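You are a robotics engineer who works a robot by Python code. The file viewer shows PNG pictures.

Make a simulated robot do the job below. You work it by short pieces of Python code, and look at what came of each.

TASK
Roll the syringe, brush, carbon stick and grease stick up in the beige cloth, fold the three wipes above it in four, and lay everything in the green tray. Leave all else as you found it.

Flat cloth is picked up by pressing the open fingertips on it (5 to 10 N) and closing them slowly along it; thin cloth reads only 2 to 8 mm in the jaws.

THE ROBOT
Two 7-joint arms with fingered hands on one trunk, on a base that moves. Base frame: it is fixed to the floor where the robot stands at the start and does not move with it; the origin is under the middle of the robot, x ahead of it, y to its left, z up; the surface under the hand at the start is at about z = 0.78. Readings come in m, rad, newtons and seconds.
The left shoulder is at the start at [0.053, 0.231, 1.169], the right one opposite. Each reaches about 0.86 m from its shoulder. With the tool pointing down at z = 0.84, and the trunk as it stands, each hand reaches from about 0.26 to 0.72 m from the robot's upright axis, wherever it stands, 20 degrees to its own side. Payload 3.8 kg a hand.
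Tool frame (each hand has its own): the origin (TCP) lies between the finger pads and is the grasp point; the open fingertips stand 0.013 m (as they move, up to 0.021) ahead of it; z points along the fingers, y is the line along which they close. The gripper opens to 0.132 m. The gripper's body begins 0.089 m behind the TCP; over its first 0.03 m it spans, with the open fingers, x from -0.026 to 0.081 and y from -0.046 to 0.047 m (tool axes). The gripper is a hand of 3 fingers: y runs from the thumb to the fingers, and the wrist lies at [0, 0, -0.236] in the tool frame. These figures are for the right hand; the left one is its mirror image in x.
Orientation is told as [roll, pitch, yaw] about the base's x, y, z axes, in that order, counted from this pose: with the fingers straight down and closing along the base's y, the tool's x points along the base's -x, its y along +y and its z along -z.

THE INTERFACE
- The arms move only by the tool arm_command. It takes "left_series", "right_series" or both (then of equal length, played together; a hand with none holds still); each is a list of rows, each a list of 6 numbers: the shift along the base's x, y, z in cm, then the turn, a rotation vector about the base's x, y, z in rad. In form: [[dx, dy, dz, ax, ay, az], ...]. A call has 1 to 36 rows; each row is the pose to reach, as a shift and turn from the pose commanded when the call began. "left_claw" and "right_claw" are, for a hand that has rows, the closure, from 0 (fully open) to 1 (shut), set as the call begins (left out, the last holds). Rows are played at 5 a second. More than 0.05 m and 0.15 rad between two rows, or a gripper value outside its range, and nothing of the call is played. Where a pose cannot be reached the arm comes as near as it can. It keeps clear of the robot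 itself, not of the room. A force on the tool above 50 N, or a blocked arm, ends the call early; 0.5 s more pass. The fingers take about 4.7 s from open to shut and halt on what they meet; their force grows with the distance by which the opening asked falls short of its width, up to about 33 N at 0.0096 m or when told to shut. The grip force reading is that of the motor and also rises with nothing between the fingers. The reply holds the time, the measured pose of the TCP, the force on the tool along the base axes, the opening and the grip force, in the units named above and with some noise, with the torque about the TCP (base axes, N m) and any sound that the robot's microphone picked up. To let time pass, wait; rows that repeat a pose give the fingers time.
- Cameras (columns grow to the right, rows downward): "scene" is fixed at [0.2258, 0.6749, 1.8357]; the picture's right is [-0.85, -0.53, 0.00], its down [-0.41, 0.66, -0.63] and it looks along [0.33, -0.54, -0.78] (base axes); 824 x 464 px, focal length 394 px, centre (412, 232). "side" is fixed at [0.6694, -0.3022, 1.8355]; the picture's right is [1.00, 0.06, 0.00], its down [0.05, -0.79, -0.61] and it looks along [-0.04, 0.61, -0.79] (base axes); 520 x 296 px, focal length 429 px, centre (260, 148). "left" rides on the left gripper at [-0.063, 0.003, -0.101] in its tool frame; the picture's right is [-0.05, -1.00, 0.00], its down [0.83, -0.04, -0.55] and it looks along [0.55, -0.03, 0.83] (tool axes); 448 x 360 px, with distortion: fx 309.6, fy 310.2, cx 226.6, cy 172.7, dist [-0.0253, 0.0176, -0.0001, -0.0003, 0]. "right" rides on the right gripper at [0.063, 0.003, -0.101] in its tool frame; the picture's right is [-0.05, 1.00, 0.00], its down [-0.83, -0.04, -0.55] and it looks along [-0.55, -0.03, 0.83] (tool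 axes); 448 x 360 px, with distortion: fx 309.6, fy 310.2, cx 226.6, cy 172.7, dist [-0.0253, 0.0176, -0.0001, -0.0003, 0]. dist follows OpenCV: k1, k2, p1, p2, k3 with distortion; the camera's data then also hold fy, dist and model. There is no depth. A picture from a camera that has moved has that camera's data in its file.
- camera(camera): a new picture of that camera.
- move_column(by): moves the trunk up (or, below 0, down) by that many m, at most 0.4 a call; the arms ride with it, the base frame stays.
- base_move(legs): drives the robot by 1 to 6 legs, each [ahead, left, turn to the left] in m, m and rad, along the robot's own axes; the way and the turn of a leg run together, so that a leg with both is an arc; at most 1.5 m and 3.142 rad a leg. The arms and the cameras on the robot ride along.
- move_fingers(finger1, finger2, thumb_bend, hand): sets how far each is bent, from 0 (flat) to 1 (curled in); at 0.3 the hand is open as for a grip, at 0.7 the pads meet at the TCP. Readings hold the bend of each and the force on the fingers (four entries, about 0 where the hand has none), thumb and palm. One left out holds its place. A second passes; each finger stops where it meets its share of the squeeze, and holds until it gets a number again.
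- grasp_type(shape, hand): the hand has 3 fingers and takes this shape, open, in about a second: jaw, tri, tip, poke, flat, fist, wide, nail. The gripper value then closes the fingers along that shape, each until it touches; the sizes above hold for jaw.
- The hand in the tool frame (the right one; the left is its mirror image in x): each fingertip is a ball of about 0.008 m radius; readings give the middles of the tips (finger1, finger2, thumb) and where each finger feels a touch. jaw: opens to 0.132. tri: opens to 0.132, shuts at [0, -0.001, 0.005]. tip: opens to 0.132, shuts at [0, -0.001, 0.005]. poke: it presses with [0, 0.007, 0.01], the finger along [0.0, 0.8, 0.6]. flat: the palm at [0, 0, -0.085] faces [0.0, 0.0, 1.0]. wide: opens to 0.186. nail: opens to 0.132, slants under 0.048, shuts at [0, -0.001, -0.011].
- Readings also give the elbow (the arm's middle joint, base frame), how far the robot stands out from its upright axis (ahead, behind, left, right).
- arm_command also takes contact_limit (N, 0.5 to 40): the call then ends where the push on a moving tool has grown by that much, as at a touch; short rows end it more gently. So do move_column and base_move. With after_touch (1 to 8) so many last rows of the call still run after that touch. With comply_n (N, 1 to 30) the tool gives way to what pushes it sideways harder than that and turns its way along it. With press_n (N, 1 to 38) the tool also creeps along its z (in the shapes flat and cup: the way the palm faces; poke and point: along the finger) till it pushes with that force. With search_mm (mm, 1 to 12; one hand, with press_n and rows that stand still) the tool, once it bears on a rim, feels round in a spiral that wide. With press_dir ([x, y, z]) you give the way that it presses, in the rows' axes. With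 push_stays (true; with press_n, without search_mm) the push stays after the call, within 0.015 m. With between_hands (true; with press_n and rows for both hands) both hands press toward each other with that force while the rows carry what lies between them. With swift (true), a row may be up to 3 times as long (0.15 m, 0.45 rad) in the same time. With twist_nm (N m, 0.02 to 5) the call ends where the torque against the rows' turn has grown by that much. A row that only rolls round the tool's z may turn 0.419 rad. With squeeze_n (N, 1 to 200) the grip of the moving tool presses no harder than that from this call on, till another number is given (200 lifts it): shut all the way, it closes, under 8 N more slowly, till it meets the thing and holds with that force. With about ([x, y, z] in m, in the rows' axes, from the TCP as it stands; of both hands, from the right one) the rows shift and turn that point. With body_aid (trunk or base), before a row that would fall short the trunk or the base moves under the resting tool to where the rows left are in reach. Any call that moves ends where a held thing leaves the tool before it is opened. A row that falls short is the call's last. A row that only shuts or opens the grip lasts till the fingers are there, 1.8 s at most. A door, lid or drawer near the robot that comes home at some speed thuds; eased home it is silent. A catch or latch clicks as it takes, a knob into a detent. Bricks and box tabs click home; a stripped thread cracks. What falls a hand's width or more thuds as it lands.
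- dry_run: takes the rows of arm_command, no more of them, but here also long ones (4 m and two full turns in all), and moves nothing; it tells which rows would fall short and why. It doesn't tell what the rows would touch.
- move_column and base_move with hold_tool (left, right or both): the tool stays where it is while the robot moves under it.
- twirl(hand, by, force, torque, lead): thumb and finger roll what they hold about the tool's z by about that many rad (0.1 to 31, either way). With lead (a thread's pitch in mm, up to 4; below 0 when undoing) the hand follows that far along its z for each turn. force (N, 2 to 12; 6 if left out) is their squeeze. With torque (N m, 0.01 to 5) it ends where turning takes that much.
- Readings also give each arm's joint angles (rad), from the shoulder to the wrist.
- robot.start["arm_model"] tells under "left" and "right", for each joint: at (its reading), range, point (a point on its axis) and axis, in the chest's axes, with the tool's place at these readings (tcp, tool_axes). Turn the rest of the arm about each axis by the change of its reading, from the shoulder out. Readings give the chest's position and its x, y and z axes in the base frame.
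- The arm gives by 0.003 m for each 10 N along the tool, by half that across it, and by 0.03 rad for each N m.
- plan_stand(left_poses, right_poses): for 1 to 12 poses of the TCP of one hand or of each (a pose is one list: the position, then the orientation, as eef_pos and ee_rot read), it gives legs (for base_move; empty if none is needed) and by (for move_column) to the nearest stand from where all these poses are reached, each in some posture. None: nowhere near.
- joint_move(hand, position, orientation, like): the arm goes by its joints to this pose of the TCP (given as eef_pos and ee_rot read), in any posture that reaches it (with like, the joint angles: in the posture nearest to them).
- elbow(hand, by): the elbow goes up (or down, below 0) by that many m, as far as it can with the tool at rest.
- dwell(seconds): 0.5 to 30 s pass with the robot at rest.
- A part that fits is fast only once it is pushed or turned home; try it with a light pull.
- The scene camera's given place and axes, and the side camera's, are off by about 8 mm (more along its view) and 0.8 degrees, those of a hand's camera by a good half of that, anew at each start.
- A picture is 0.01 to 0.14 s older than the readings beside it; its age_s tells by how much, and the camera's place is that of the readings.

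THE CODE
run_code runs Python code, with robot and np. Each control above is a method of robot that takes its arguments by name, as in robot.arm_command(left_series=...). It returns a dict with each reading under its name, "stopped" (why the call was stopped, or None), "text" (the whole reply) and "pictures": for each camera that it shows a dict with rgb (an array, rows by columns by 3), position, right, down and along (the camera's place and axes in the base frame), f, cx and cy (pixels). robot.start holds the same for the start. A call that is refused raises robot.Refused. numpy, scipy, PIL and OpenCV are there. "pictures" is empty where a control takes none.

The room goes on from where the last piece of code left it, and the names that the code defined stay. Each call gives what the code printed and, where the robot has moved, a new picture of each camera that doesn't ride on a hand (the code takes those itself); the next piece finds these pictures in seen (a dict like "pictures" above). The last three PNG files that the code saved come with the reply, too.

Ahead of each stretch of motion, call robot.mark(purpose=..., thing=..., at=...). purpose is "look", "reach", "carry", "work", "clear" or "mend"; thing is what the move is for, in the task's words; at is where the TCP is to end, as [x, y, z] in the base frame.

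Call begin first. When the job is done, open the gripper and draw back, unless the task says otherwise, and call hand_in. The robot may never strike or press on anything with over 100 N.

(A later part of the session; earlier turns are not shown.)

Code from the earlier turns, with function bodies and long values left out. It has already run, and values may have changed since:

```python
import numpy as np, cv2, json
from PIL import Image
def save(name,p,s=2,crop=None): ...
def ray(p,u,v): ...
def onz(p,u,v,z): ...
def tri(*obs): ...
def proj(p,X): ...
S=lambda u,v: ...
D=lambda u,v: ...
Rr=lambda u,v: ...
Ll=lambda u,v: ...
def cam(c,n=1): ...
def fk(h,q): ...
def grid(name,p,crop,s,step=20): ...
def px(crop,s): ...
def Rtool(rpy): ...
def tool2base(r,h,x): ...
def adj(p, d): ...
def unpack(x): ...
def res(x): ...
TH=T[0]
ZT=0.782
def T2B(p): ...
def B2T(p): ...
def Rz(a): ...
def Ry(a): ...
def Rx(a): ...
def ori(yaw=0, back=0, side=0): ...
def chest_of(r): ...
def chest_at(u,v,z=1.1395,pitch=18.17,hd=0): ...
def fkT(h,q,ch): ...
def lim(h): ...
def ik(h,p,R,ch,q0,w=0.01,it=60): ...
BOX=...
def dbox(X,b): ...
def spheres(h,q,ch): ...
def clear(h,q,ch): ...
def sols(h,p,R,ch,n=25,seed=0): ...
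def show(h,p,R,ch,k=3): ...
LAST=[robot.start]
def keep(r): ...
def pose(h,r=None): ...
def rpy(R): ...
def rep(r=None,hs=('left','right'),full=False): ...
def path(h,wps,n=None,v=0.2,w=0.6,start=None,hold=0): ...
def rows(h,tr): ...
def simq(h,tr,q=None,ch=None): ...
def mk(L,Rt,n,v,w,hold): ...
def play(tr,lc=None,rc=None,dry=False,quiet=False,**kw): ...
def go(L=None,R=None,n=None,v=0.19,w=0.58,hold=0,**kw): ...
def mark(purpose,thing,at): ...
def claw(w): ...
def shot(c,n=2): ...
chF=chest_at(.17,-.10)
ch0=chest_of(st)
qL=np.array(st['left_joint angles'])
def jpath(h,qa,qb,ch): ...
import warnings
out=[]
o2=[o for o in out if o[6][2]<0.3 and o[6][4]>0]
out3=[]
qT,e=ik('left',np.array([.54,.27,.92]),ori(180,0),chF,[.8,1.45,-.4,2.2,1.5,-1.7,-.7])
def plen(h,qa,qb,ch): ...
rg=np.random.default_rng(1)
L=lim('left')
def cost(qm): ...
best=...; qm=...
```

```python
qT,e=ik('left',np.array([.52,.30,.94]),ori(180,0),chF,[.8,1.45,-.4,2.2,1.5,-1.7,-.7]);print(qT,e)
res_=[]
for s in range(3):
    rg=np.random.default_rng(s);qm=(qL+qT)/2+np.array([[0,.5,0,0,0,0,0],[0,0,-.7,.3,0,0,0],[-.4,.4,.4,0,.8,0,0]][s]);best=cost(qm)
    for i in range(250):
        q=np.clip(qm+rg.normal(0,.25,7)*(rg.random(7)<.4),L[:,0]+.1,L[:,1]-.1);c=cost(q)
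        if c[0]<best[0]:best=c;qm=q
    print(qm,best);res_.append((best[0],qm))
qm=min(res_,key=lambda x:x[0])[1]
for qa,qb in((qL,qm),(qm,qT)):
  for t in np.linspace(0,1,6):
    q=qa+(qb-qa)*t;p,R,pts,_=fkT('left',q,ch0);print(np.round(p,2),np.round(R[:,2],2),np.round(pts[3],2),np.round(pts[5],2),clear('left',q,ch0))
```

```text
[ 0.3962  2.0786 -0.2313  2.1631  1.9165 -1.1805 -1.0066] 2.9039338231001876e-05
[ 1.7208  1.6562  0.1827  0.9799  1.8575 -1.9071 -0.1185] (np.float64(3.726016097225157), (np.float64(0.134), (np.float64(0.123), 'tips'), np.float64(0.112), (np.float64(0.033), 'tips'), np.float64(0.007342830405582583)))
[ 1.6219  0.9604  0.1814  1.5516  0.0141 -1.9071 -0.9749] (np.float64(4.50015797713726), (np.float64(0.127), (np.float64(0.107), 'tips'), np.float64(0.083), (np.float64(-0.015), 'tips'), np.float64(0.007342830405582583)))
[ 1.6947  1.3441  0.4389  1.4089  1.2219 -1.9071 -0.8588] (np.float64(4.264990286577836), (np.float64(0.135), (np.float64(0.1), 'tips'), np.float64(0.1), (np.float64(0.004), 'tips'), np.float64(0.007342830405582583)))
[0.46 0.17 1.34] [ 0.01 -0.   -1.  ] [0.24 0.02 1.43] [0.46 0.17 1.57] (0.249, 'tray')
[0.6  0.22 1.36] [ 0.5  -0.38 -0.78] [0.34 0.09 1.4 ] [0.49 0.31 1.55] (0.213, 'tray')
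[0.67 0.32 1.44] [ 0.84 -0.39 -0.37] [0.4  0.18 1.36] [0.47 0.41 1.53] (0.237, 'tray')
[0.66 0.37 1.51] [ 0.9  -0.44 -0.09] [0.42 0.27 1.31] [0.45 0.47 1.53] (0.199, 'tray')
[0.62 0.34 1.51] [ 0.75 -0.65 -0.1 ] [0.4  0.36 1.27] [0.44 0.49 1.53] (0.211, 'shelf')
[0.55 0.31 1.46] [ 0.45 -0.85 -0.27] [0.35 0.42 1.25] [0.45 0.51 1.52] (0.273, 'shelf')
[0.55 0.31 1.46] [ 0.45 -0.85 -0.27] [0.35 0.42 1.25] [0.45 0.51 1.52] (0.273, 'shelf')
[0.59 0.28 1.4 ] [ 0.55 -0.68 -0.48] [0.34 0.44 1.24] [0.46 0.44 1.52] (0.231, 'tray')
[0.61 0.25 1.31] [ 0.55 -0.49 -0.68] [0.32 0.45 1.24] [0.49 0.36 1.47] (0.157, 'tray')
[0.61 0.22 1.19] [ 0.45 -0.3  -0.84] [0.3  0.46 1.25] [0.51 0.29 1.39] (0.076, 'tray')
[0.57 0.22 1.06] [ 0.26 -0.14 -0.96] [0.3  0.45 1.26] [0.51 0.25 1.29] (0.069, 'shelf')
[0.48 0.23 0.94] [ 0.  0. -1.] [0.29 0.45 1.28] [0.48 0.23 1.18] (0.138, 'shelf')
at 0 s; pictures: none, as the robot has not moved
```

```python
qT,e=ik('left',np.array([.49,.31,.93]),ori(180,0),chF,[.6,1.4,-.1,2.2,1.5,-1.8,-.7]);print(qT,e)
for q in sols('left',[.49,.31,.93],ori(180,0),chF):
    if q[4]>0 and abs(q[5]+1.65)<.08: qT=q
print(qT,fkT('left',qT,chF)[2][3])
rg=np.random.default_rng(5);best=cost(qm)
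for i in range(300):
    q=np.clip(qm+rg.normal(0,.15,7)*(rg.random(7)<.4),L[:,0]+.1,L[:,1]-.1);c=cost(q)
    if c[0]<best[0]:best=c;qm=q
print(qm,best)
for qa,qb in((qL,qm),(qm,qT)):
  for t in np.linspace(0,1,6):
    q=qa+(qb-qa)*t;p,R,pts,_=fkT('left',q,ch0);print(np.round(p,2),np.round(R[:,2],2),np.round(pts[3],2),np.round(pts[5],2),clear('left',q,ch0))
def pre(p,R):
    # pose now that becomes (p,R) after the drive
    A=ch0[1]@chF[1].T;return ch0[0]+A@(np.array(p)-chF[0]),A@R
pR,RR_=pre([.55,-.41,.88],ori(75,0,-20));print(pR)
go(R=[(pR,RR_)],dry=True)
print(simq('right',path('right',[(pR,RR_)])))
```

```text
[ 0.0598  1.5032  0.4207  2.2273  1.6128 -1.7403 -0.9165] 0.00013057932905908635
[-0.0051  1.5591  0.4451  2.2232  1.6373 -1.6749 -0.9206] [0.2366 0.4655 1.1334]
[ 1.7512  1.7507  0.1035  1.0338  1.8575 -1.9071 -0.3614] (np.float64(3.4647670778014397), (np.float64(0.14), (np.float64(0.125), 'tips'), np.float64(0.12), (np.float64(0.048), 'tips'), np.float64(0.007342830405582583)))
[0.46 0.17 1.34] [ 0.01 -0.   -1.  ] [0.24 0.02 1.43] [0.46 0.17 1.57] (0.249, 'tray')
[0.6  0.23 1.37] [ 0.51 -0.38 -0.77] [0.34 0.1  1.41] [0.48 0.32 1.55] (0.217, 'tray')
[0.66 0.35 1.45] [ 0.87 -0.34 -0.35] [0.4  0.19 1.36] [0.45 0.43 1.53] (0.244, 'tray')
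[0.64 0.4  1.52] [ 0.93 -0.35 -0.06] [0.42 0.29 1.31] [0.42 0.49 1.53] (0.208, 'tray')
[0.6  0.37 1.52] [ 0.82 -0.57 -0.1 ] [0.39 0.37 1.27] [0.4  0.5  1.54] (0.23, 'shelf')
[0.53 0.33 1.46] [ 0.53 -0.78 -0.32] [0.33 0.44 1.26] [0.41 0.51 1.54] (0.301, 'shelf')
[0.53 0.33 1.46] [ 0.53 -0.78 -0.32] [0.33 0.44 1.26] [0.41 0.51 1.54] (0.301, 'shelf')
[0.58 0.28 1.38] [ 0.52 -0.63 -0.57] [0.34 0.44 1.24] [0.46 0.43 1.51] (0.219, 'tray')
[0.6  0.25 1.26] [ 0.45 -0.45 -0.77] [0.35 0.44 1.2 ] [0.5  0.35 1.44] (0.125, 'tray')
[0.59 0.23 1.14] [ 0.32 -0.28 -0.91] [0.34 0.46 1.17] [0.51 0.3  1.35] (0.067, 'tray')
[0.54 0.24 1.02] [ 0.17 -0.12 -0.98] [0.31 0.48 1.15] [0.5  0.27 1.25] (0.092, 'shelf')
[0.45 0.25 0.93] [ 0. -0. -1.] [0.28 0.5  1.13] [0.45 0.25 1.17] (0.162, 'shelf')
[ 0.2266 -0.4332  0.88  ]
right 15 rows; sim (array([ 1.04,  1.75, -0.94,  2.12,  1.92, -1.05, -2.32]), array([-0.09, -0.56,  1.19]), (0.139, 'shelf'), np.float64(0.0002))
every row is in reach
right fingertips at the last pose, as now bent (base frame): [[0.303, -0.301, 0.878], [0.309, -0.28, 0.886], [0.45, -0.327, 0.87]]
(array([ 1.04,  1.75, -0.94,  2.12,  1.92, -1.05, -2.32]), array([-0.09, -0.56,  1.19]), (0.139, 'shelf'), np.float64(0.0002))
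at 0 s; pictures: scene, side
```

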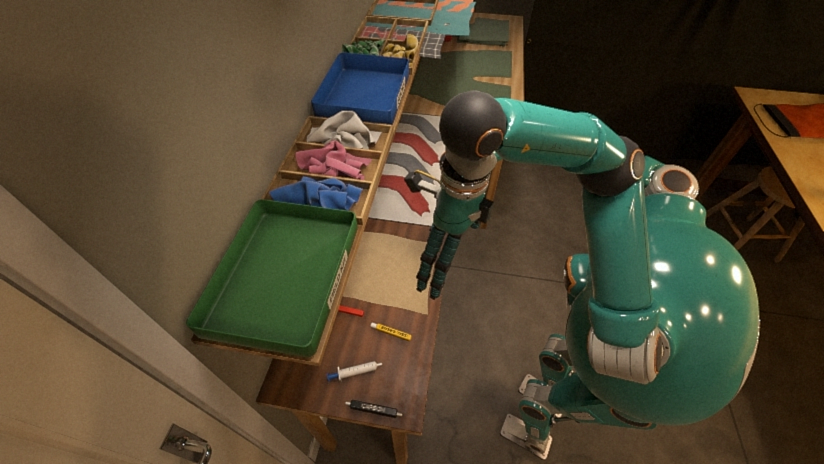

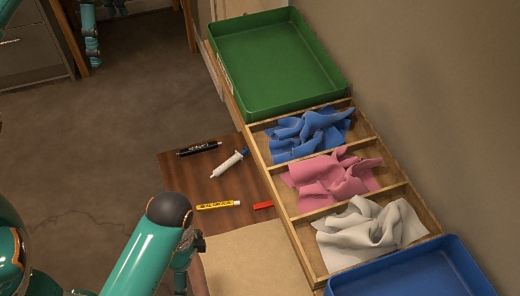

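```python
mark('reach','beige cloth',pR)
go(R=[(pR,RR_)])
pe,Re,_,_=fkT('left',qT,chest_of(LAST[0]))
mark('reach','carbon stick',pe)
for q in (qm,qT):
    p,R,_,_=fkT('left',q,chest_of(LAST[0]))
    try:
        r=keep(robot.joint_move(hand='left',position=list(map(float,T2B(p))),orientation=[float(a) for a in rpy(R)],like=[float(a) for a in q]));rep(r,('left',))
        if r['stopped']:break
    except robot.Refused as e: print('refused',e);break
```

```text
t 3.5 stopped None 
  right [ 0.2265 -0.4339  0.8798] z [ 0.13  0.31 -0.94] y [-0.8   0.6   0.09] F [ 0.8  0.  -0.9] w 0.1319 gf 0.1 ff [0.0, 0.1, 0.0, 0.1, 0.0, 0.0] 
     q [ 1.01  1.75 -0.9   2.11  1.92 -1.06 -2.32] elb [-0.09 -0.56  1.19] (0.282, 'table')
  >> right joints allow a turn about the tool's z of: [5.236, -0.698]
refused it found no way there; nothing moved
at 4 s; pictures: scene, side
```

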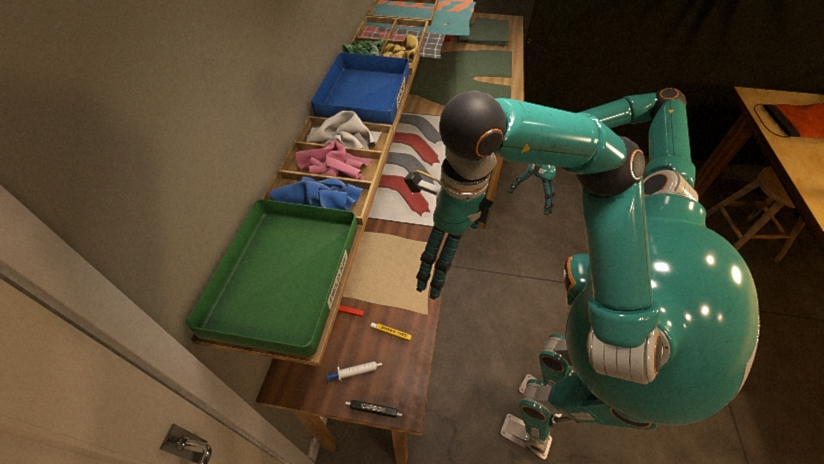

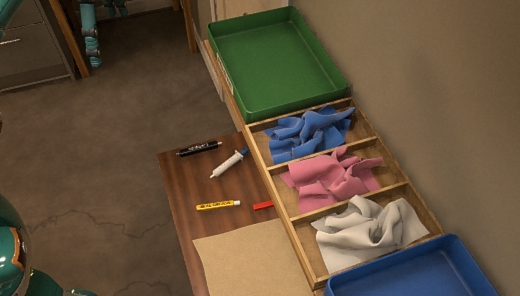

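```python
def jm(h,q):
    p,R,_,_=fkT(h,np.array(q),chest_of(LAST[0]))
    try:
        r=keep(robot.joint_move(hand=h,position=list(map(float,T2B(p))),orientation=[float(a) for a in rpy(R)],like=[float(a) for a in q]));rep(r,(h,));return True
    except robot.Refused as e: print('refused',e);return False
chN=chest_of(LAST[0]);print(chN,LAST[0]['left_joint angles'])
cands=[]
for s in range(400):
    rg=np.random.default_rng(s)
    q=np.clip(qL+(qT-qL)*rg.uniform(.35,.65)+rg.normal(0,1,7)*[.25,.3,.3,.3,.7,.15,.3]+[0,.4,-.4,-.4,.7,.1,0],L[:,0]+.25,L[:,1]-.25)
    d1,c1=jpath('left',qL,q,chN);d2,c2=jpath('left',q,qT,chN)
    if max(d1,d2)<.19 and min(c1[0],c2[0])>.03: cands.append((plen('left',qL,q,chN)+plen('left',q,qT,chN),d1,d2,c1,c2,np.round(q,2)))
cands.sort(key=lambda x:x[0])
for c in cands[:12]:print(c)
```

```text
(array([ 0.0165, -0.0072,  1.1392]), array([[ 0.8744,  0.3908,  0.2877],
       [-0.3712,  0.9205, -0.1222],
       [-0.3126,  0.    ,  0.9499]])) [2.946, 0.14, 1.806, 1.386, -2.459, -2.007, 0.524]
(np.float64(1.190509493866462), np.float64(0.174), np.float64(0.095), (np.float64(0.082), 'tips'), (np.float64(0.039), 'tips'), array([ 1.57,  1.14,  0.67,  1.37,  1.57, -1.71,  0.18]))
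at 4 s; pictures: none, as the robot has not moved
```

```python
qm2=cands[0][-1];print(fkT('left',qm2,chN)[0])
ok=jm('left',qm2)
if ok: jm('left',qT)
```

```text
[0.5855 0.198  1.475 ]
refused it found no way there; nothing moved
at 4 s; pictures: scene, side
```

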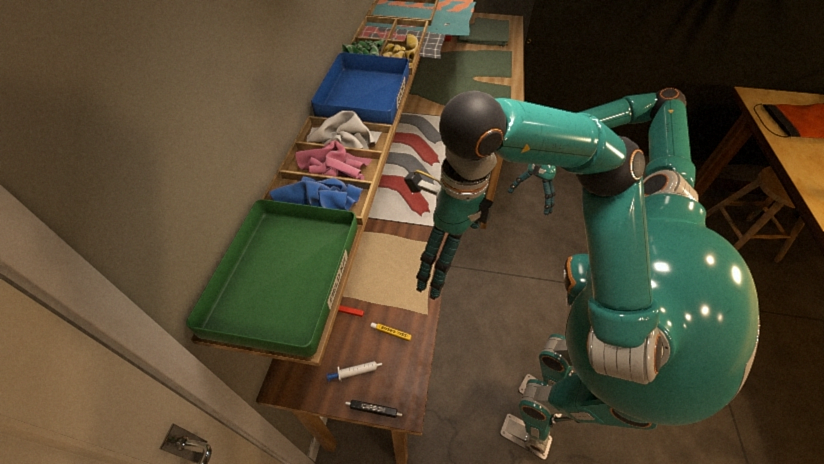

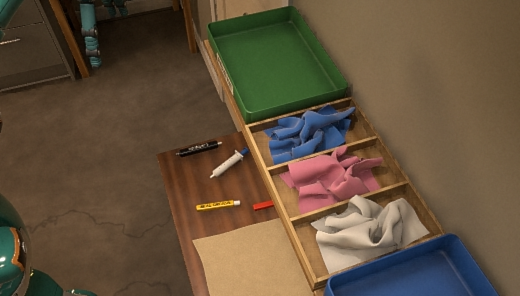

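```python
def swivel(h,q,ch,dz,step=0.03):
    p,R,_,_=fkT(h,q,ch);L=lim(h);z0=fkT(h,q,ch)[2][3][2]
    for i in range(200):
        pp,RR,pts,ax=fkT(h,q,ch);J=np.vstack([np.cross(ax,pp-pts).T,ax.T]);n=np.linalg.svd(J)[2][-1]
        g=(fkT(h,q+1e-3*n,ch)[2][3][2]-pts[3][2])*np.sign(dz);q2=q+step*n*np.sign(g)
        if (q2<L[:,0]+.01).any() or (q2>L[:,1]-.01).any():break
        q2,e=ik(h,p,R,ch,q2);z=fkT(h,q2,ch)[2][3][2]
        if (z-pts[3][2])*np.sign(dz)<1e-5 or abs(z-z0)>abs(dz):break
        q=q2
    return q
qL=np.array(LAST[0]['left_joint angles'])
for p,R in [([.56,.22,1.27],ori(-60,70)),([.56,.30,1.27],ori(-90,75)),([.55,.30,1.10],ori(-90,70)),([.55,.35,1.05],ori(-110,60)),([.55,.40,1.0],ori(-110,60,-20))]:
    tr=path('left',[(p,R)]);s=simq('left',tr);print(p,s)
    q=swivel('left',s[0],chN,-.5);print('   down',np.round(q,2),fkT('left',q,chN)[2][3],jpath('left',q,qT,chN))
    print('   ',simq('left',path('left',[(pe,Re)],start=(np.array(p),R)),q=q))
```

```text
[0.56, 0.22, 1.27] (array([ 2.92, -0.14,  1.82,  2.43, -1.17, -1.13, -1.08]), array([ 0.2 , -0.04,  1.38]), (0.182, 'tray'), np.float64(0.0001))
   down [ 2.02  0.03  0.98  2.42 -0.96 -1.99 -0.63] [ 0.3883 -0.0251  1.1892] (np.float64(0.106), (np.float64(0.013), 'tips'))
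    (array([ 2.8 ,  0.57,  2.53,  2.26, -2.25, -0.55, -2.98]), array([0.34, 0.12, 1.41]), (0.156, 'shelf'), np.float64(0.0001))
[0.56, 0.3, 1.27] (array([ 2.93,  0.16,  1.76,  2.42, -1.07, -1.25, -1.92]), array([0.25, 0.03, 1.43]), (0.181, 'tray'), np.float64(0.0003))
   down [ 2.15  0.24  1.21  2.42 -0.84 -1.99 -1.42] [0.414  0.0258 1.2425] (np.float64(0.112), (np.float64(0.017), 'tips'))
    (array([ 1.53, -0.23,  1.34,  2.2 , -1.39, -1.99, -2.98]), array([ 0.34, -0.03,  1.01]), (0.131, 'shelf'), np.float64(0.0689))
[0.55, 0.3, 1.1] (array([ 2.95,  0.83,  2.2 ,  2.49, -0.83, -0.93, -2.79]), array([0.32, 0.22, 1.43]), (0.156, 'shelf'), np.float64(0.0739))
   down [ 2.84  0.75  2.19  2.49 -0.87 -1.03 -2.68] [0.3443 0.1902 1.4189] (np.float64(0.588), (np.float64(0.029), 'tips'))
    (array([ 1.53, -0.23,  1.34,  2.2 , -1.39, -1.99, -2.98]), array([ 0.34, -0.03,  1.01]), (0.132, 'shelf'), np.float64(0.0689))
[0.55, 0.35, 1.05] (array([ 2.89,  0.77,  2.12,  2.48, -0.85, -1.15, -2.98]), array([0.33, 0.2 , 1.43]), (0.157, 'shelf'), np.float64(0.0559))
   down [ 2.43  0.52  2.02  2.49 -0.83 -1.57 -2.61] [0.4106 0.1043 1.3275] (np.float64(0.43), (np.float64(0.038), 'tips'))
    (array([ 1.53, -0.23,  1.34,  2.2 , -1.39, -1.99, -2.98]), array([ 0.34, -0.03,  1.01]), (0.132, 'shelf'), np.float64(0.0689))
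[0.55, 0.4, 1.0] (array([ 2.26,  0.6 ,  2.19,  2.46, -0.53, -1.55, -2.98]), array([0.44, 0.13, 1.28]), (0.148, 'shelf'), np.float64(0.0166))
   down [ 0.47  0.33  1.15  2.48  0.4  -1.76 -0.88] [0.2459 0.2855 0.8379] (np.float64(0.105), (np.float64(0.073), 'tips'))
    (array([ 0.24,  1.29,  0.4 ,  2.24,  1.52, -1.99, -0.92]), array([0.29, 0.48, 1.05]), (0.161, 'shelf'), np.float64(0.0002))
at 4 s; pictures: none, as the robot has not moved
```

```python
for p in ([.58,.40,.98],[.56,.45,.98],[.60,.36,.96]):
  for y,b,s_ in [(-40,50,0),(-60,45,0),(-60,50,-15),(-40,40,-20)]:
    R=ori(y,b,s_);tr=path('left',[(p,R)]);s=simq('left',tr);print(p,y,b,s_,s)
    q=swivel('left',s[0],chN,-.6);print('   down',np.round(q,2),np.round(fkT('left',q,chN)[2][3],2),'jm',jpath('left',s[0],qT,chN))
    print('   ',simq('left',path('left',[(pe,Re)],start=(np.array(p),R)),q=q))
```

```text
[0.58, 0.4, 0.98] -40 50 0 (array([ 2.71,  0.94,  2.22,  2.21, -0.96, -0.98, -1.64]), array([0.38, 0.24, 1.38]), (0.108, 'shelf'), np.float64(0.0002))
   down [ 1.52  0.34  1.74  2.24 -0.45 -1.99 -0.6 ] [0.45 0.12 1.04] jm (np.float64(0.634), (np.float64(0.026), 'tips'))
    (array([ 1.53, -0.23,  1.34,  2.2 , -1.39, -1.99, -2.98]), array([ 0.34, -0.03,  1.01]), (0.12, 'shelf'), np.float64(0.0689))
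[0.58, 0.4, 0.98] -60 45 0 (array([ 2.76,  0.92,  2.21,  2.17, -1.07, -0.85, -1.88]), array([0.37, 0.24, 1.39]), (0.11, 'shelf'), np.float64(0.0002))
   down [ 1.53  0.36  1.68  2.2  -0.56 -1.99 -0.93] [0.45 0.12 1.04] jm (np.float64(0.64), (np.float64(0.021), 'tips'))
    (array([ 1.53, -0.23,  1.34,  2.2 , -1.39, -1.99, -2.98]), array([ 0.34, -0.03,  1.01]), (0.123, 'shelf'), np.float64(0.0689))
[0.58, 0.4, 0.98] -60 50 -15 (array([ 2.49,  0.68,  2.25,  2.3 , -0.7 , -1.09, -2.09]), array([0.41, 0.15, 1.34]), (0.116, 'shelf'), np.float64(0.0001))
   down [ 0.56  0.43  1.05  2.31  0.28 -1.9   0.07] [0.29 0.29 0.86] jm (np.float64(0.565), (np.float64(0.031), 'tips'))
    (array([ 0.24,  1.29,  0.4 ,  2.24,  1.52, -1.99, -0.92]), array([0.29, 0.48, 1.05]), (0.138, 'shelf'), np.float64(0.0001))
[0.58, 0.4, 0.98] -40 40 -20 (array([ 2.54,  0.57,  2.25,  2.26, -0.8 , -0.8 , -1.63]), array([0.4 , 0.12, 1.35]), (0.09, 'shelf'), np.float64(0.0002))
   down [ 1.02  0.27  1.18  2.28 -0.35 -1.99 -0.17] [0.37 0.17 0.91] jm (np.float64(0.57), (np.float64(0.027), 'tips'))
    (array([ 1.53, -0.23,  1.34,  2.2 , -1.39, -1.99, -2.98]), array([ 0.34, -0.03,  1.01]), (0.101, 'table'), np.float64(0.0689))
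[0.56, 0.45, 0.98] -40 50 0 (array([ 2.82,  1.09,  2.09,  2.13, -1.1 , -0.96, -1.67]), array([0.36, 0.29, 1.39]), (0.125, 'shelf'), np.float64(0.0002))
   down [ 1.61  0.54  1.85  2.17 -0.56 -1.99 -0.82] [0.47 0.17 1.08] jm (np.float64(0.642), (np.float64(0.022), 'tips'))
    (array([ 1.53, -0.23,  1.34,  2.2 , -1.39, -1.99, -2.98]), array([ 0.34, -0.03,  1.01]), (0.126, 'shelf'), np.float64(0.0689))
[0.56, 0.45, 0.98] -60 45 0 (array([ 2.86,  1.07,  2.08,  2.09, -1.21, -0.84, -1.91]), array([0.35, 0.29, 1.4 ]), (0.125, 'shelf'), np.float64(0.0001))
   down [ 1.59  0.54  1.78  2.12 -0.64 -1.99 -1.12] [0.47 0.17 1.08] jm (np.float64(0.646), (np.float64(0.017), 'tips'))
    (array([ 1.53, -0.23,  1.34,  2.2 , -1.39, -1.99, -2.98]), array([ 0.34, -0.03,  1.01]), (0.127, 'shelf'), np.float64(0.0689))
[0.56, 0.45, 0.98] -60 50 -15 (array([ 2.58,  0.9 ,  2.17,  2.24, -0.81, -1.07, -2.21]), array([0.4 , 0.23, 1.36]), (0.13, 'shelf'), np.float64(0.0001))
   down [ 1.15  0.35  1.57  2.27 -0.15 -1.99 -0.78] [0.4  0.18 0.94] jm (np.float64(0.595), (np.float64(0.027), 'tips'))
    (array([ 1.53, -0.23,  1.34,  2.2 , -1.39, -1.99, -2.98]), array([ 0.34, -0.03,  1.01]), (0.125, 'table'), np.float64(0.0689))
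[0.56, 0.45, 0.98] -40 40 -20 (array([ 2.63,  0.79,  2.19,  2.22, -0.85, -0.78, -1.8 ]), array([0.39, 0.19, 1.37]), (0.107, 'shelf'), np.float64(0.0001))
   down [ 1.1   0.34  1.39  2.25 -0.35 -1.99 -0.39] [0.4  0.18 0.93] jm (np.float64(0.601), (np.float64(0.024), 'tips'))
    (array([ 1.53, -0.23,  1.34,  2.2 , -1.39, -1.99, -2.98]), array([ 0.34, -0.03,  1.01]), (0.111, 'table'), np.float64(0.0689))
[0.6, 0.36, 0.96] -40 50 0 (array([ 2.52,  0.75,  2.34,  2.23, -0.81, -1.09, -1.54]), array([0.41, 0.17, 1.35]), (0.091, 'shelf'), np.float64(0.0002))
   down [ 0.57  0.4   1.02  2.25  0.41 -1.87  0.66] [0.29 0.29 0.86] jm (np.float64(0.614), (np.float64(0.031), 'tips'))
    (array([ 0.24,  1.29,  0.4 ,  2.24,  1.52, -1.99, -0.92]), array([0.29, 0.48, 1.05]), (0.104, 'shelf'), np.float64(0.0002))
[0.6, 0.36, 0.96] -60 45 0 (array([ 2.6 ,  0.78,  2.33,  2.19, -0.92, -0.92, -1.83]), array([0.4 , 0.18, 1.37]), (0.093, 'shelf'), np.float64(0.0002))
   down [ 1.31  0.2   1.5   2.22 -0.34 -1.99 -0.6 ] [0.41 0.11 0.97] jm (np.float64(0.636), (np.float64(0.025), 'tips'))
    (array([ 1.53, -0.23,  1.34,  2.2 , -1.39, -1.99, -2.98]), array([ 0.34, -0.03,  1.01]), (0.112, 'shelf'), np.float64(0.0689))
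[0.6, 0.36, 0.96] -60 50 -15 (array([ 2.37,  0.49,  2.33,  2.31, -0.57, -1.11, -1.95]), array([0.42, 0.09, 1.3 ]), (0.101, 'shelf'), np.float64(0.0002))
   down [ 0.58  0.34  0.92  2.32  0.15 -1.82  0.11] [0.28 0.26 0.85] jm (np.float64(0.552), (np.float64(0.035), 'tips'))
    (array([ 0.24,  1.29,  0.4 ,  2.24,  1.52, -1.99, -0.92]), array([0.29, 0.48, 1.05]), (0.133, 'shelf'), np.float64(0.0001))
[0.6, 0.36, 0.96] -40 40 -20 (array([ 2.4 ,  0.38,  2.3 ,  2.25, -0.73, -0.83, -1.44]), array([0.41, 0.06, 1.31]), (0.074, 'shelf'), np.float64(0.0002))
   down [ 0.68  0.39  0.83  2.25 -0.07 -1.99  0.4 ] [0.31 0.26 0.87] jm (np.float64(0.554), (np.float64(0.03), 'tips'))
    (array([ 1.53, -0.23,  1.34,  2.2 , -1.39, -1.99, -2.98]), array([ 0.34, -0.03,  1.01]), (0.097, 'shelf'), np.float64(0.0689))
at 4 s; pictures: none, as the robot has not moved
```

```python
p,R=[.58,.36,.97],ori(-60,55,-12)
tr=path('left',[(p,R)]);s=simq('left',tr);q=swivel('left',s[0],chN,-.6);print(s,q)
go(L=[(p,R)],dry=True)
r=go(L=[(p,R)])
if not r['stopped']:
    q=np.array(r['left_joint angles']);q2=swivel('left',q,chest_of(r),-.6);e2=fkT('left',q2,chest_of(r))[2][3];print(q2,e2)
```

```text
(array([ 2.38,  0.57,  2.32,  2.39, -0.55, -1.29, -2.03]), array([0.43, 0.12, 1.31]), (0.123, 'shelf'), np.float64(0.0001)) [ 0.5276  0.3067  1.0005  2.4032  0.2788 -1.7905  0.1402]
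left 15 rows; sim (array([ 2.38,  0.57,  2.32,  2.39, -0.55, -1.29, -2.03]), array([0.43, 0.12, 1.31]), (0.123, 'shelf'), np.float64(0.0002))
every row is in reach
left fingertips at the last pose, as now bent (base frame): [[0.428, 0.589, 1.029], [0.413, 0.607, 1.024], [0.372, 0.522, 0.908]]
t 7.0 stopped None 
  left [0.5798 0.3596 0.9706] z [ 0.82  0.12 -0.56] y [0.49 0.34 0.8 ] F [-0.1  0.7  0.5] w 0.1319 gf 0.1 ff [0.0, 0.0, 0.0, 0.0, 0.0, 0.1] 
     q [ 2.06  0.3   2.15  2.4  -0.49 -1.51 -1.64] elb [0.44 0.05 1.2 ] (0.15, 'shelf')
  >> left joints allow a turn about the tool's z of: [4.887, -5.76]
[ 0.5179  0.3054  0.9933  2.4031  0.2755 -1.7849  0.1489] [0.2587 0.2676 0.839 ]
at 7 s; pictures: scene, side
```

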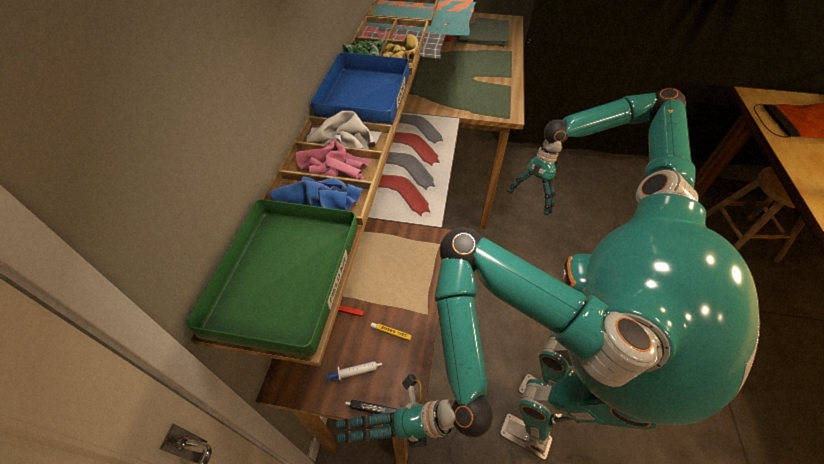

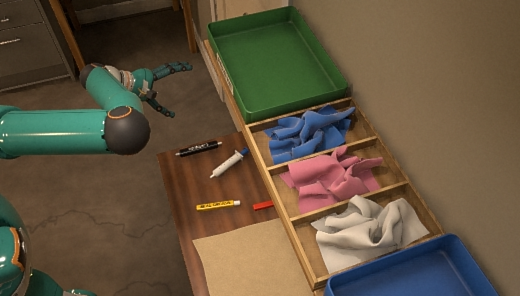

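```python
r=keep(robot.elbow(hand='left',by=-0.37));rep(r,('left',))
chN=chest_of(r)
pe,Re=pre([.51,.29,.92],ori(180,0))
print(pe,simq('left',path('left',[(pe,Re)])))
go(L=[(pe,Re)],dry=True)
```

```text
t 9.9 stopped None 
  left [0.581  0.3592 0.9701] z [ 0.82  0.12 -0.56] y [0.5  0.34 0.8 ] F [-0.2  0.6  0.1] w 0.1319 gf 0.1 ff [0.0, 0.0, 0.0, 0.1, 0.0, 0.0] 
     q [ 0.56  0.28  1.02  2.4   0.26 -1.8   0.1 ] elb [0.27 0.26 0.84] (0.149, 'shelf')
[0.4633 0.2268 0.92  ] (array([ 0.38,  1.27,  0.24,  2.22,  1.47, -1.99, -0.86]), array([0.31, 0.46, 1.04]), (0.15, 'shelf'), np.float64(0.0002))
left 27 rows; sim (array([ 0.38,  1.27,  0.24,  2.22,  1.48, -1.99, -0.86]), array([0.31, 0.46, 1.04]), (0.15, 'shelf'), np.float64(0.0001))
every row is in reach
left fingertips at the last pose, as now bent (base frame): [[0.325, 0.316, 0.915], [0.349, 0.316, 0.915], [0.337, 0.465, 0.916]]
at 10 s; pictures: scene, side
```

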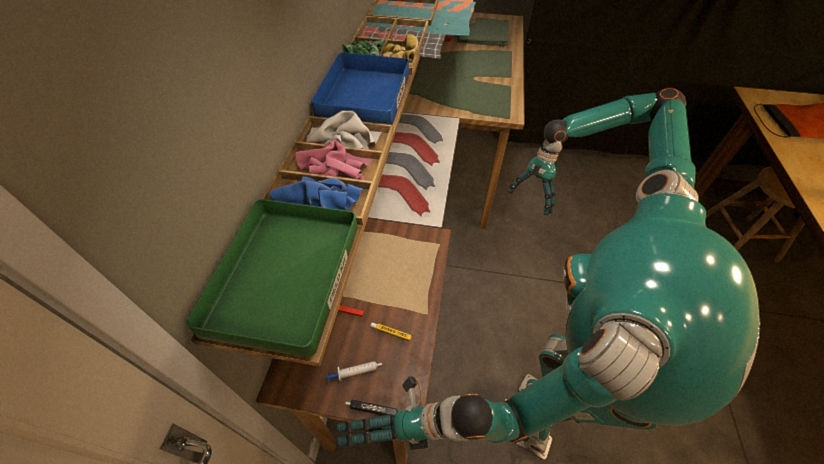

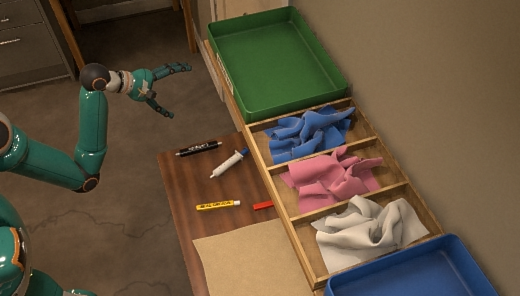

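```python
REF={c:shot(c,4) for c in ('scene','side')}
mark('reach','carbon stick',pe)
r=go(L=[(pe,Re)],lc=claw(0.075))
pl0=shot('left',3)
grid('a.png',pl0,(0,0,448,360),3)
def ortho(p,z=None,box=(.44,.92,-.37,.33),s=1500,name=None,gam=.8,marks=()):
    z=ZT if z is None else z
    us=np.arange(box[1],box[0],-1/s);vs=np.arange(box[3],box[2],-1/s)
    U,V=np.meshgrid(us,vs,indexing='ij');X=np.stack([U.ravel(),V.ravel(),np.full(U.size,z)],1)
    uv=proj(p,X).astype(np.float32);uv[(X-p['position'])@p['along']<0.02]=-99;uv=uv.reshape(*U.shape,2)
    im=cv2.remap(p['rgb'],uv[...,0],uv[...,1],cv2.INTER_CUBIC);im=(255*(im/255.)**gam).astype(np.uint8).copy()
    for u in np.arange(np.ceil(box[0]/.05)*.05,box[1],.05):
        y=int((box[1]-u)*s);cv2.putText(im,'%.2f'%u,(2,y+4),0,.45,(255,255,0),1)
        for v in np.arange(np.ceil(box[2]/.05)*.05,box[3],.05):
            x=int((box[3]-v)*s);cv2.drawMarker(im,(x,y),(0,255,255),0,7,1)
    for v in np.arange(np.ceil(box[2]/.05)*.05,box[3],.05):
        cv2.putText(im,'%.2f'%v,(int((box[3]-v)*s)-18,12),0,.45,(255,255,0),1)
    for m in marks: cv2.drawMarker(im,(int((box[3]-m[1])*s),int((box[1]-m[0])*s)),(255,0,0),1,9,1)
    if name: Image.fromarray(im).save(name)
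    return im
ortho(pl0,.79,name='b.png',s=2000);ortho(REF['scene'],.785,name='c.png',s=2000);
```

```text
t 15.6 stopped None 
  left [0.4626 0.2272 0.9203] z [-0.  0. -1.] y [-0.39 -0.92  0.  ] F [0.  0.1 0.2] w 0.0742 gf 0.1 ff [0.0, 0.0, 0.1, 0.0, 0.0, 0.1] 
     q [ 0.25  1.57  0.17  2.21  1.62 -1.65 -0.86] elb [0.31 0.48 1.13] (0.151, 'shelf')
  >> left joints allow a turn about the tool's z of: [2.094, -3.84]
at 16 s; pictures: scene, side, a.png, b.png, c.png
```

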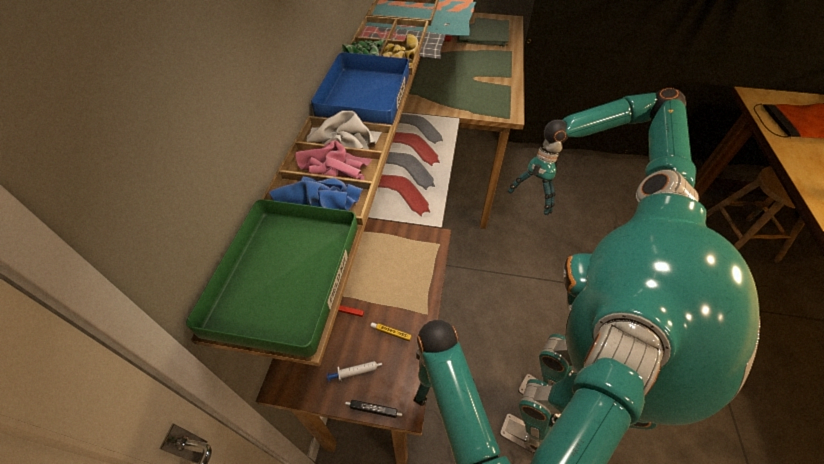

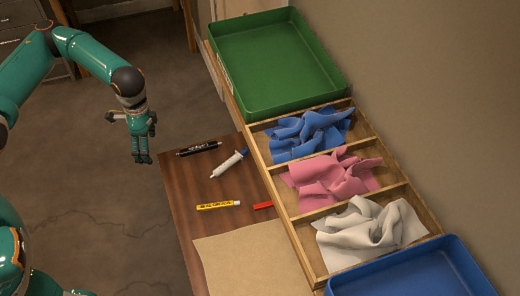

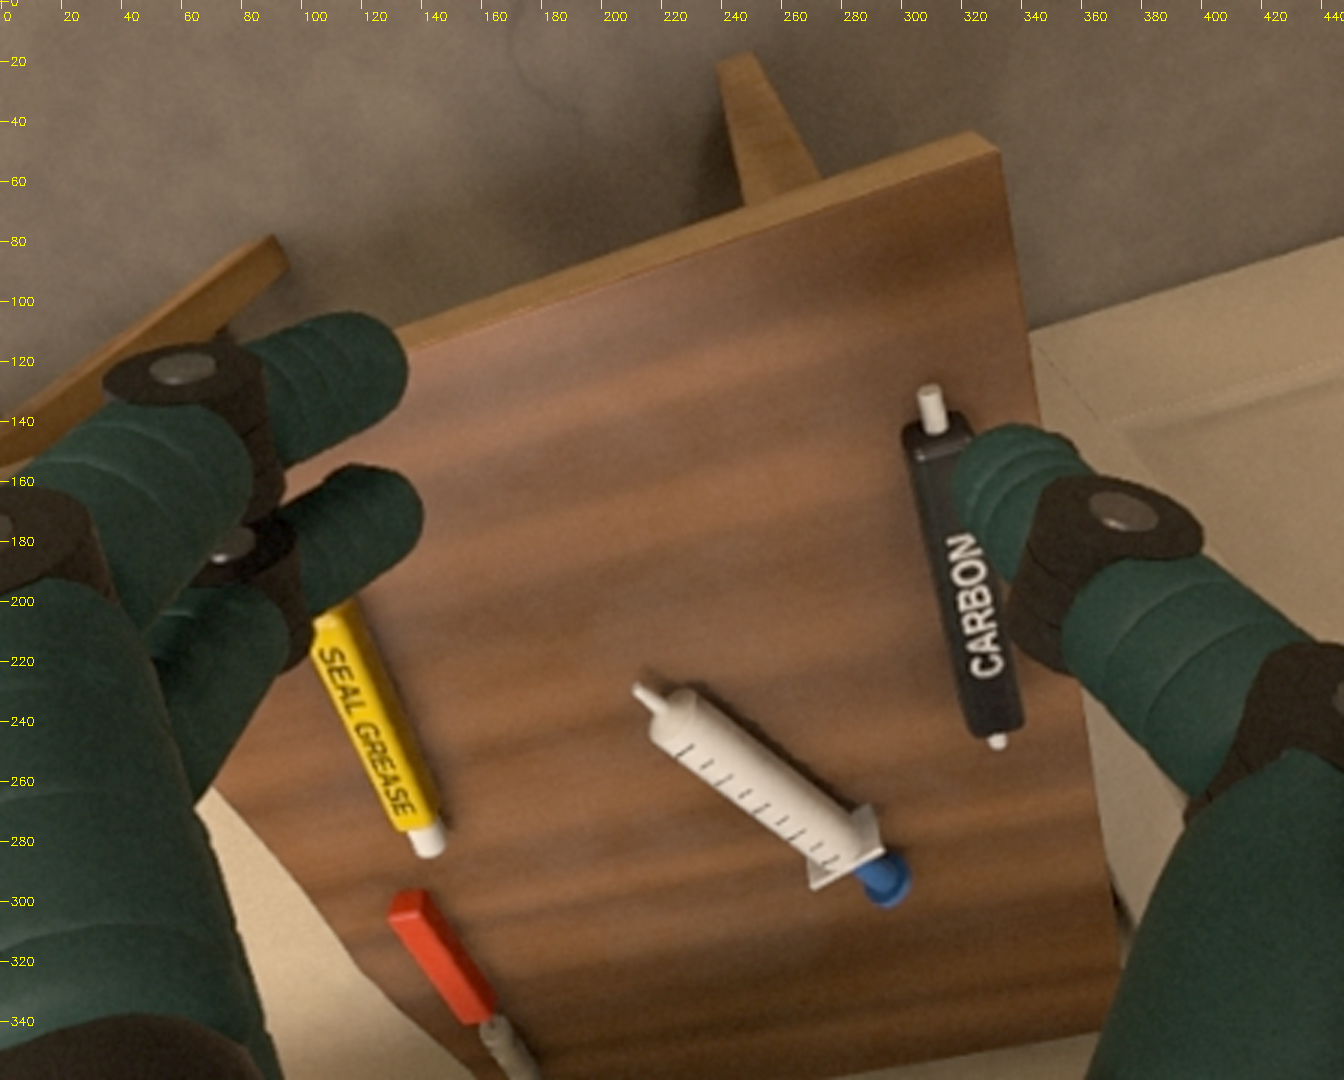

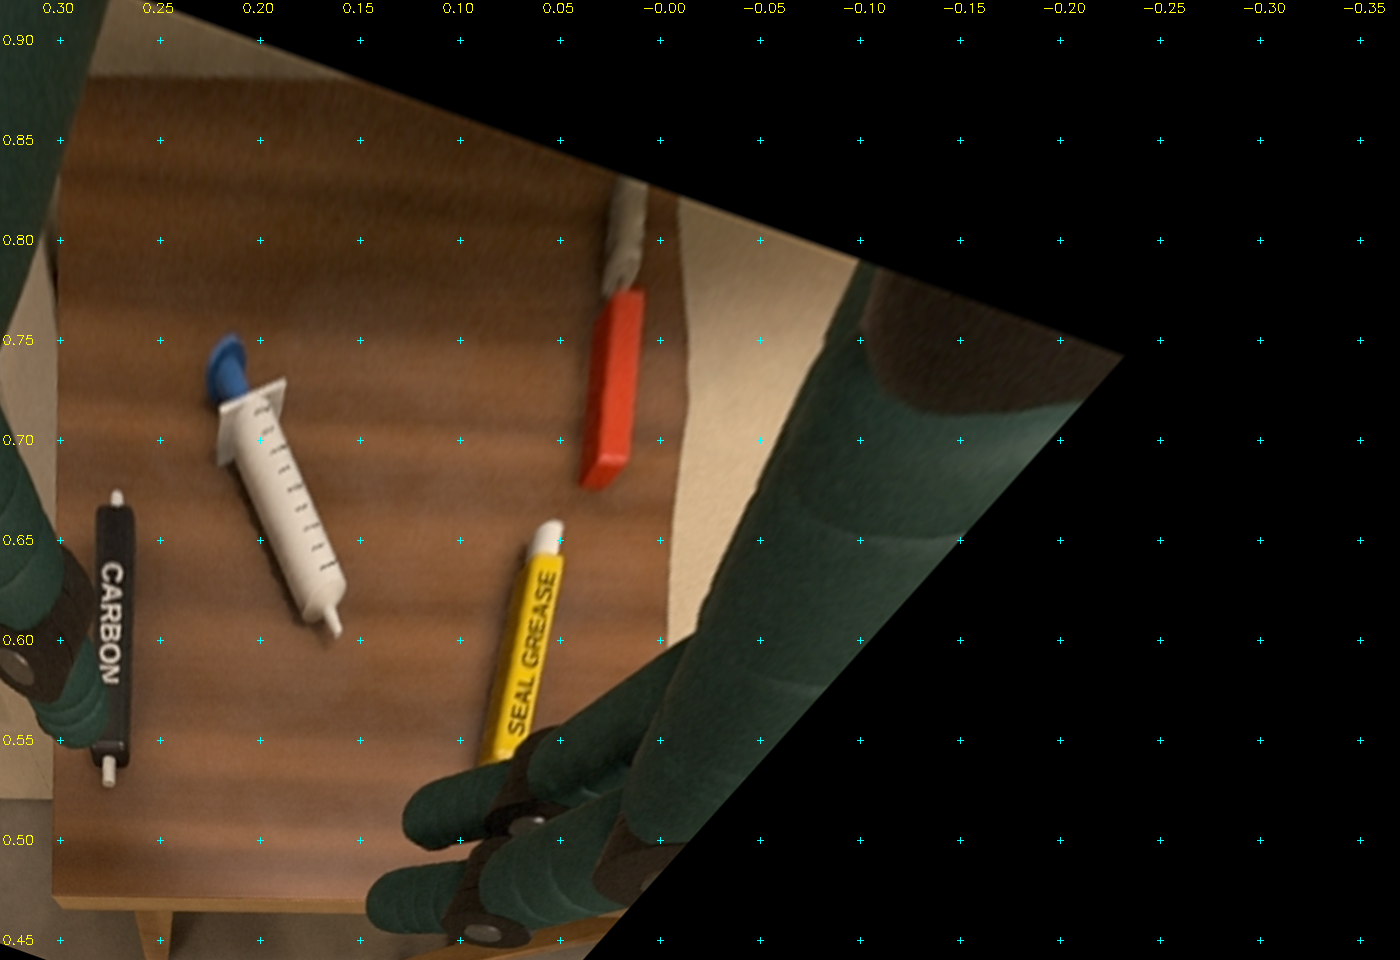

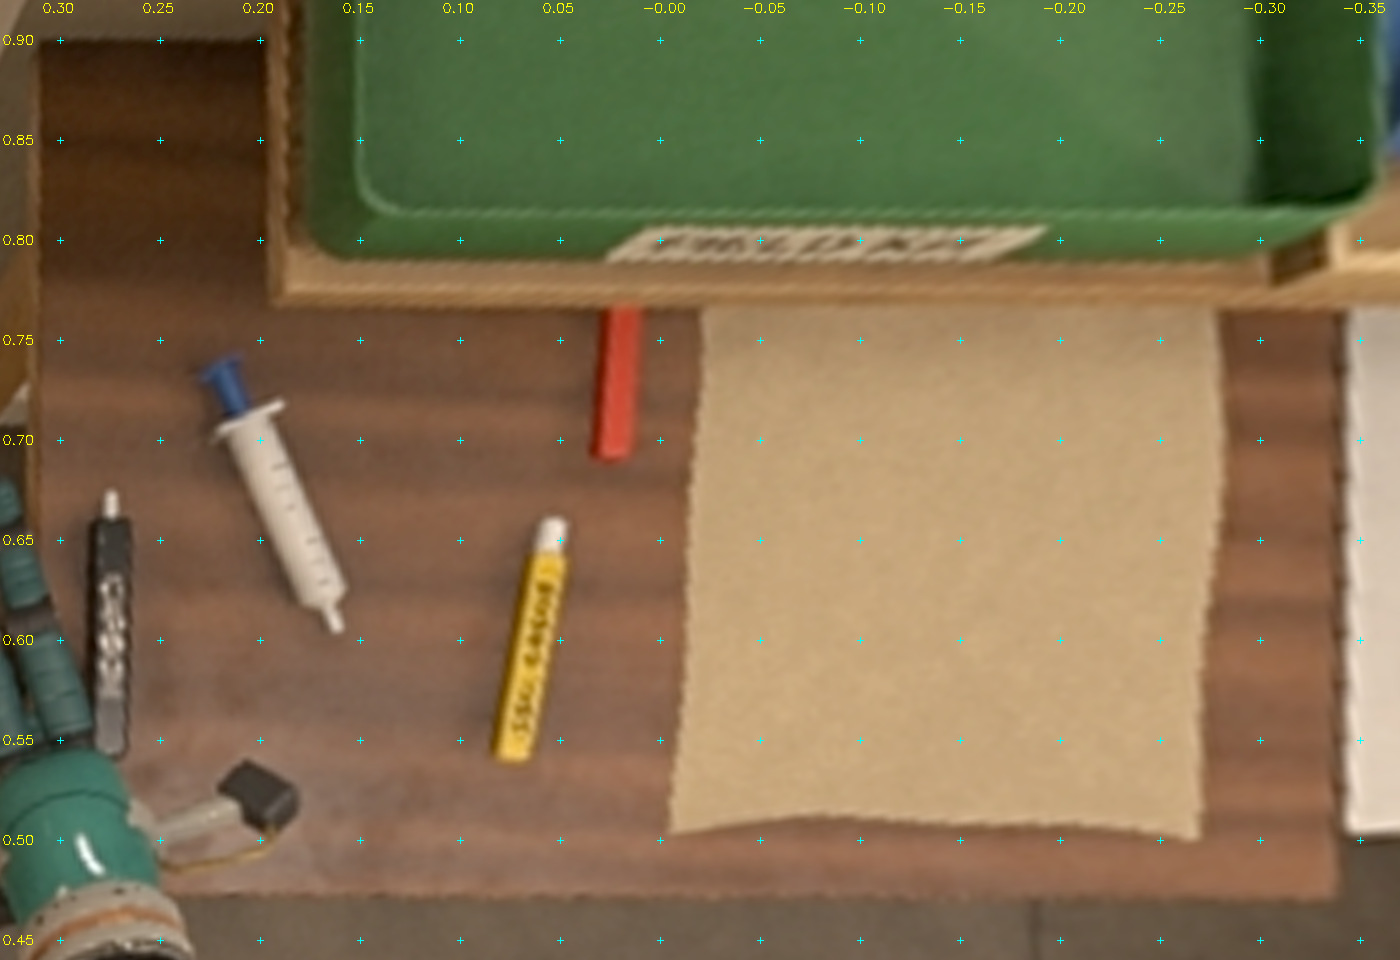

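```python
def leg_to(u,v,hd=0):
    x,y,a=LAST[0]['robot x, y, heading'];tgt=T2B([u,v,0])[:2];turn=TH+np.radians(hd)-a
    d=tgt-[x,y];c,s=np.cos(a+turn/2),np.sin(a+turn/2);k=np.sinc(turn/2/np.pi)
    return [float((c*d[0]+s*d[1])/k),float((-s*d[0]+c*d[1])/k),float(turn)]
lg=leg_to(.17,-.10);print(lg)
mark('reach','carbon stick',[.51,.29,.92])
r=keep(robot.base_move(legs=[lg]));rep(r);print(r['robot x, y, heading'],B2T([*r['robot x, y, heading'][:2],0]),chest_of(r),r['stands out'],list(r['pictures']))
pl1=shot('left',3);pr1=shot('right',3)
Image.fromarray(cv2.resize(np.hstack([pl1['rgb'],pr1['rgb']]),None,fx=2,fy=2,interpolation=cv2.INTER_CUBIC)).save('a.png')
ortho(pl1,.79,name='b.png',s=2000);ortho(pr1,ZT+.001,name='c.png',s=2000);
```

```text
[0.19074630967147793, -0.061950351407500805, 0.40550336556983446]
t 17.6 stopped None 
  left [0.5057 0.296  0.9202] z [-0. -0. -1.] y [ 0.01 -1.    0.  ] F [-0.3 -0.1 -0.1] w 0.0742 gf 0.1 ff [0.1, 0.1, 0.0, 0.1, 0.1, 0.0] 
     q [ 0.25  1.57  0.17  2.21  1.62 -1.65 -0.86] elb [0.26 0.47 1.13] (0.108, 'shelf')
  right [ 0.5523 -0.4041  0.8797] z [-0.    0.34 -0.94] y [-0.97  0.23  0.09] F [ 0.9  0.1 -0.8] w 0.1319 gf 0.1 ff [0.0, 0.0, 0.1, 0.0, 0.0, 0.0] 
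     q [ 1.01  1.74 -0.9   2.11  1.92 -1.06 -2.32] elb [ 0.32 -0.64  1.19] (0.067, 'shelf')
[0.1973, -0.0195, 0.414] [ 0.174  -0.0951  0.    ] (array([ 0.1895, -0.097 ,  1.1399]), array([[ 0.9505, -0.0087,  0.3106],
       [ 0.0083,  0.9999,  0.0025],
       [-0.3106,  0.0002,  0.9505]])) [0.46, 0.28, 0.63, 0.62] []
at 18 s; pictures: scene, side, a.png, b.png, c.png
```

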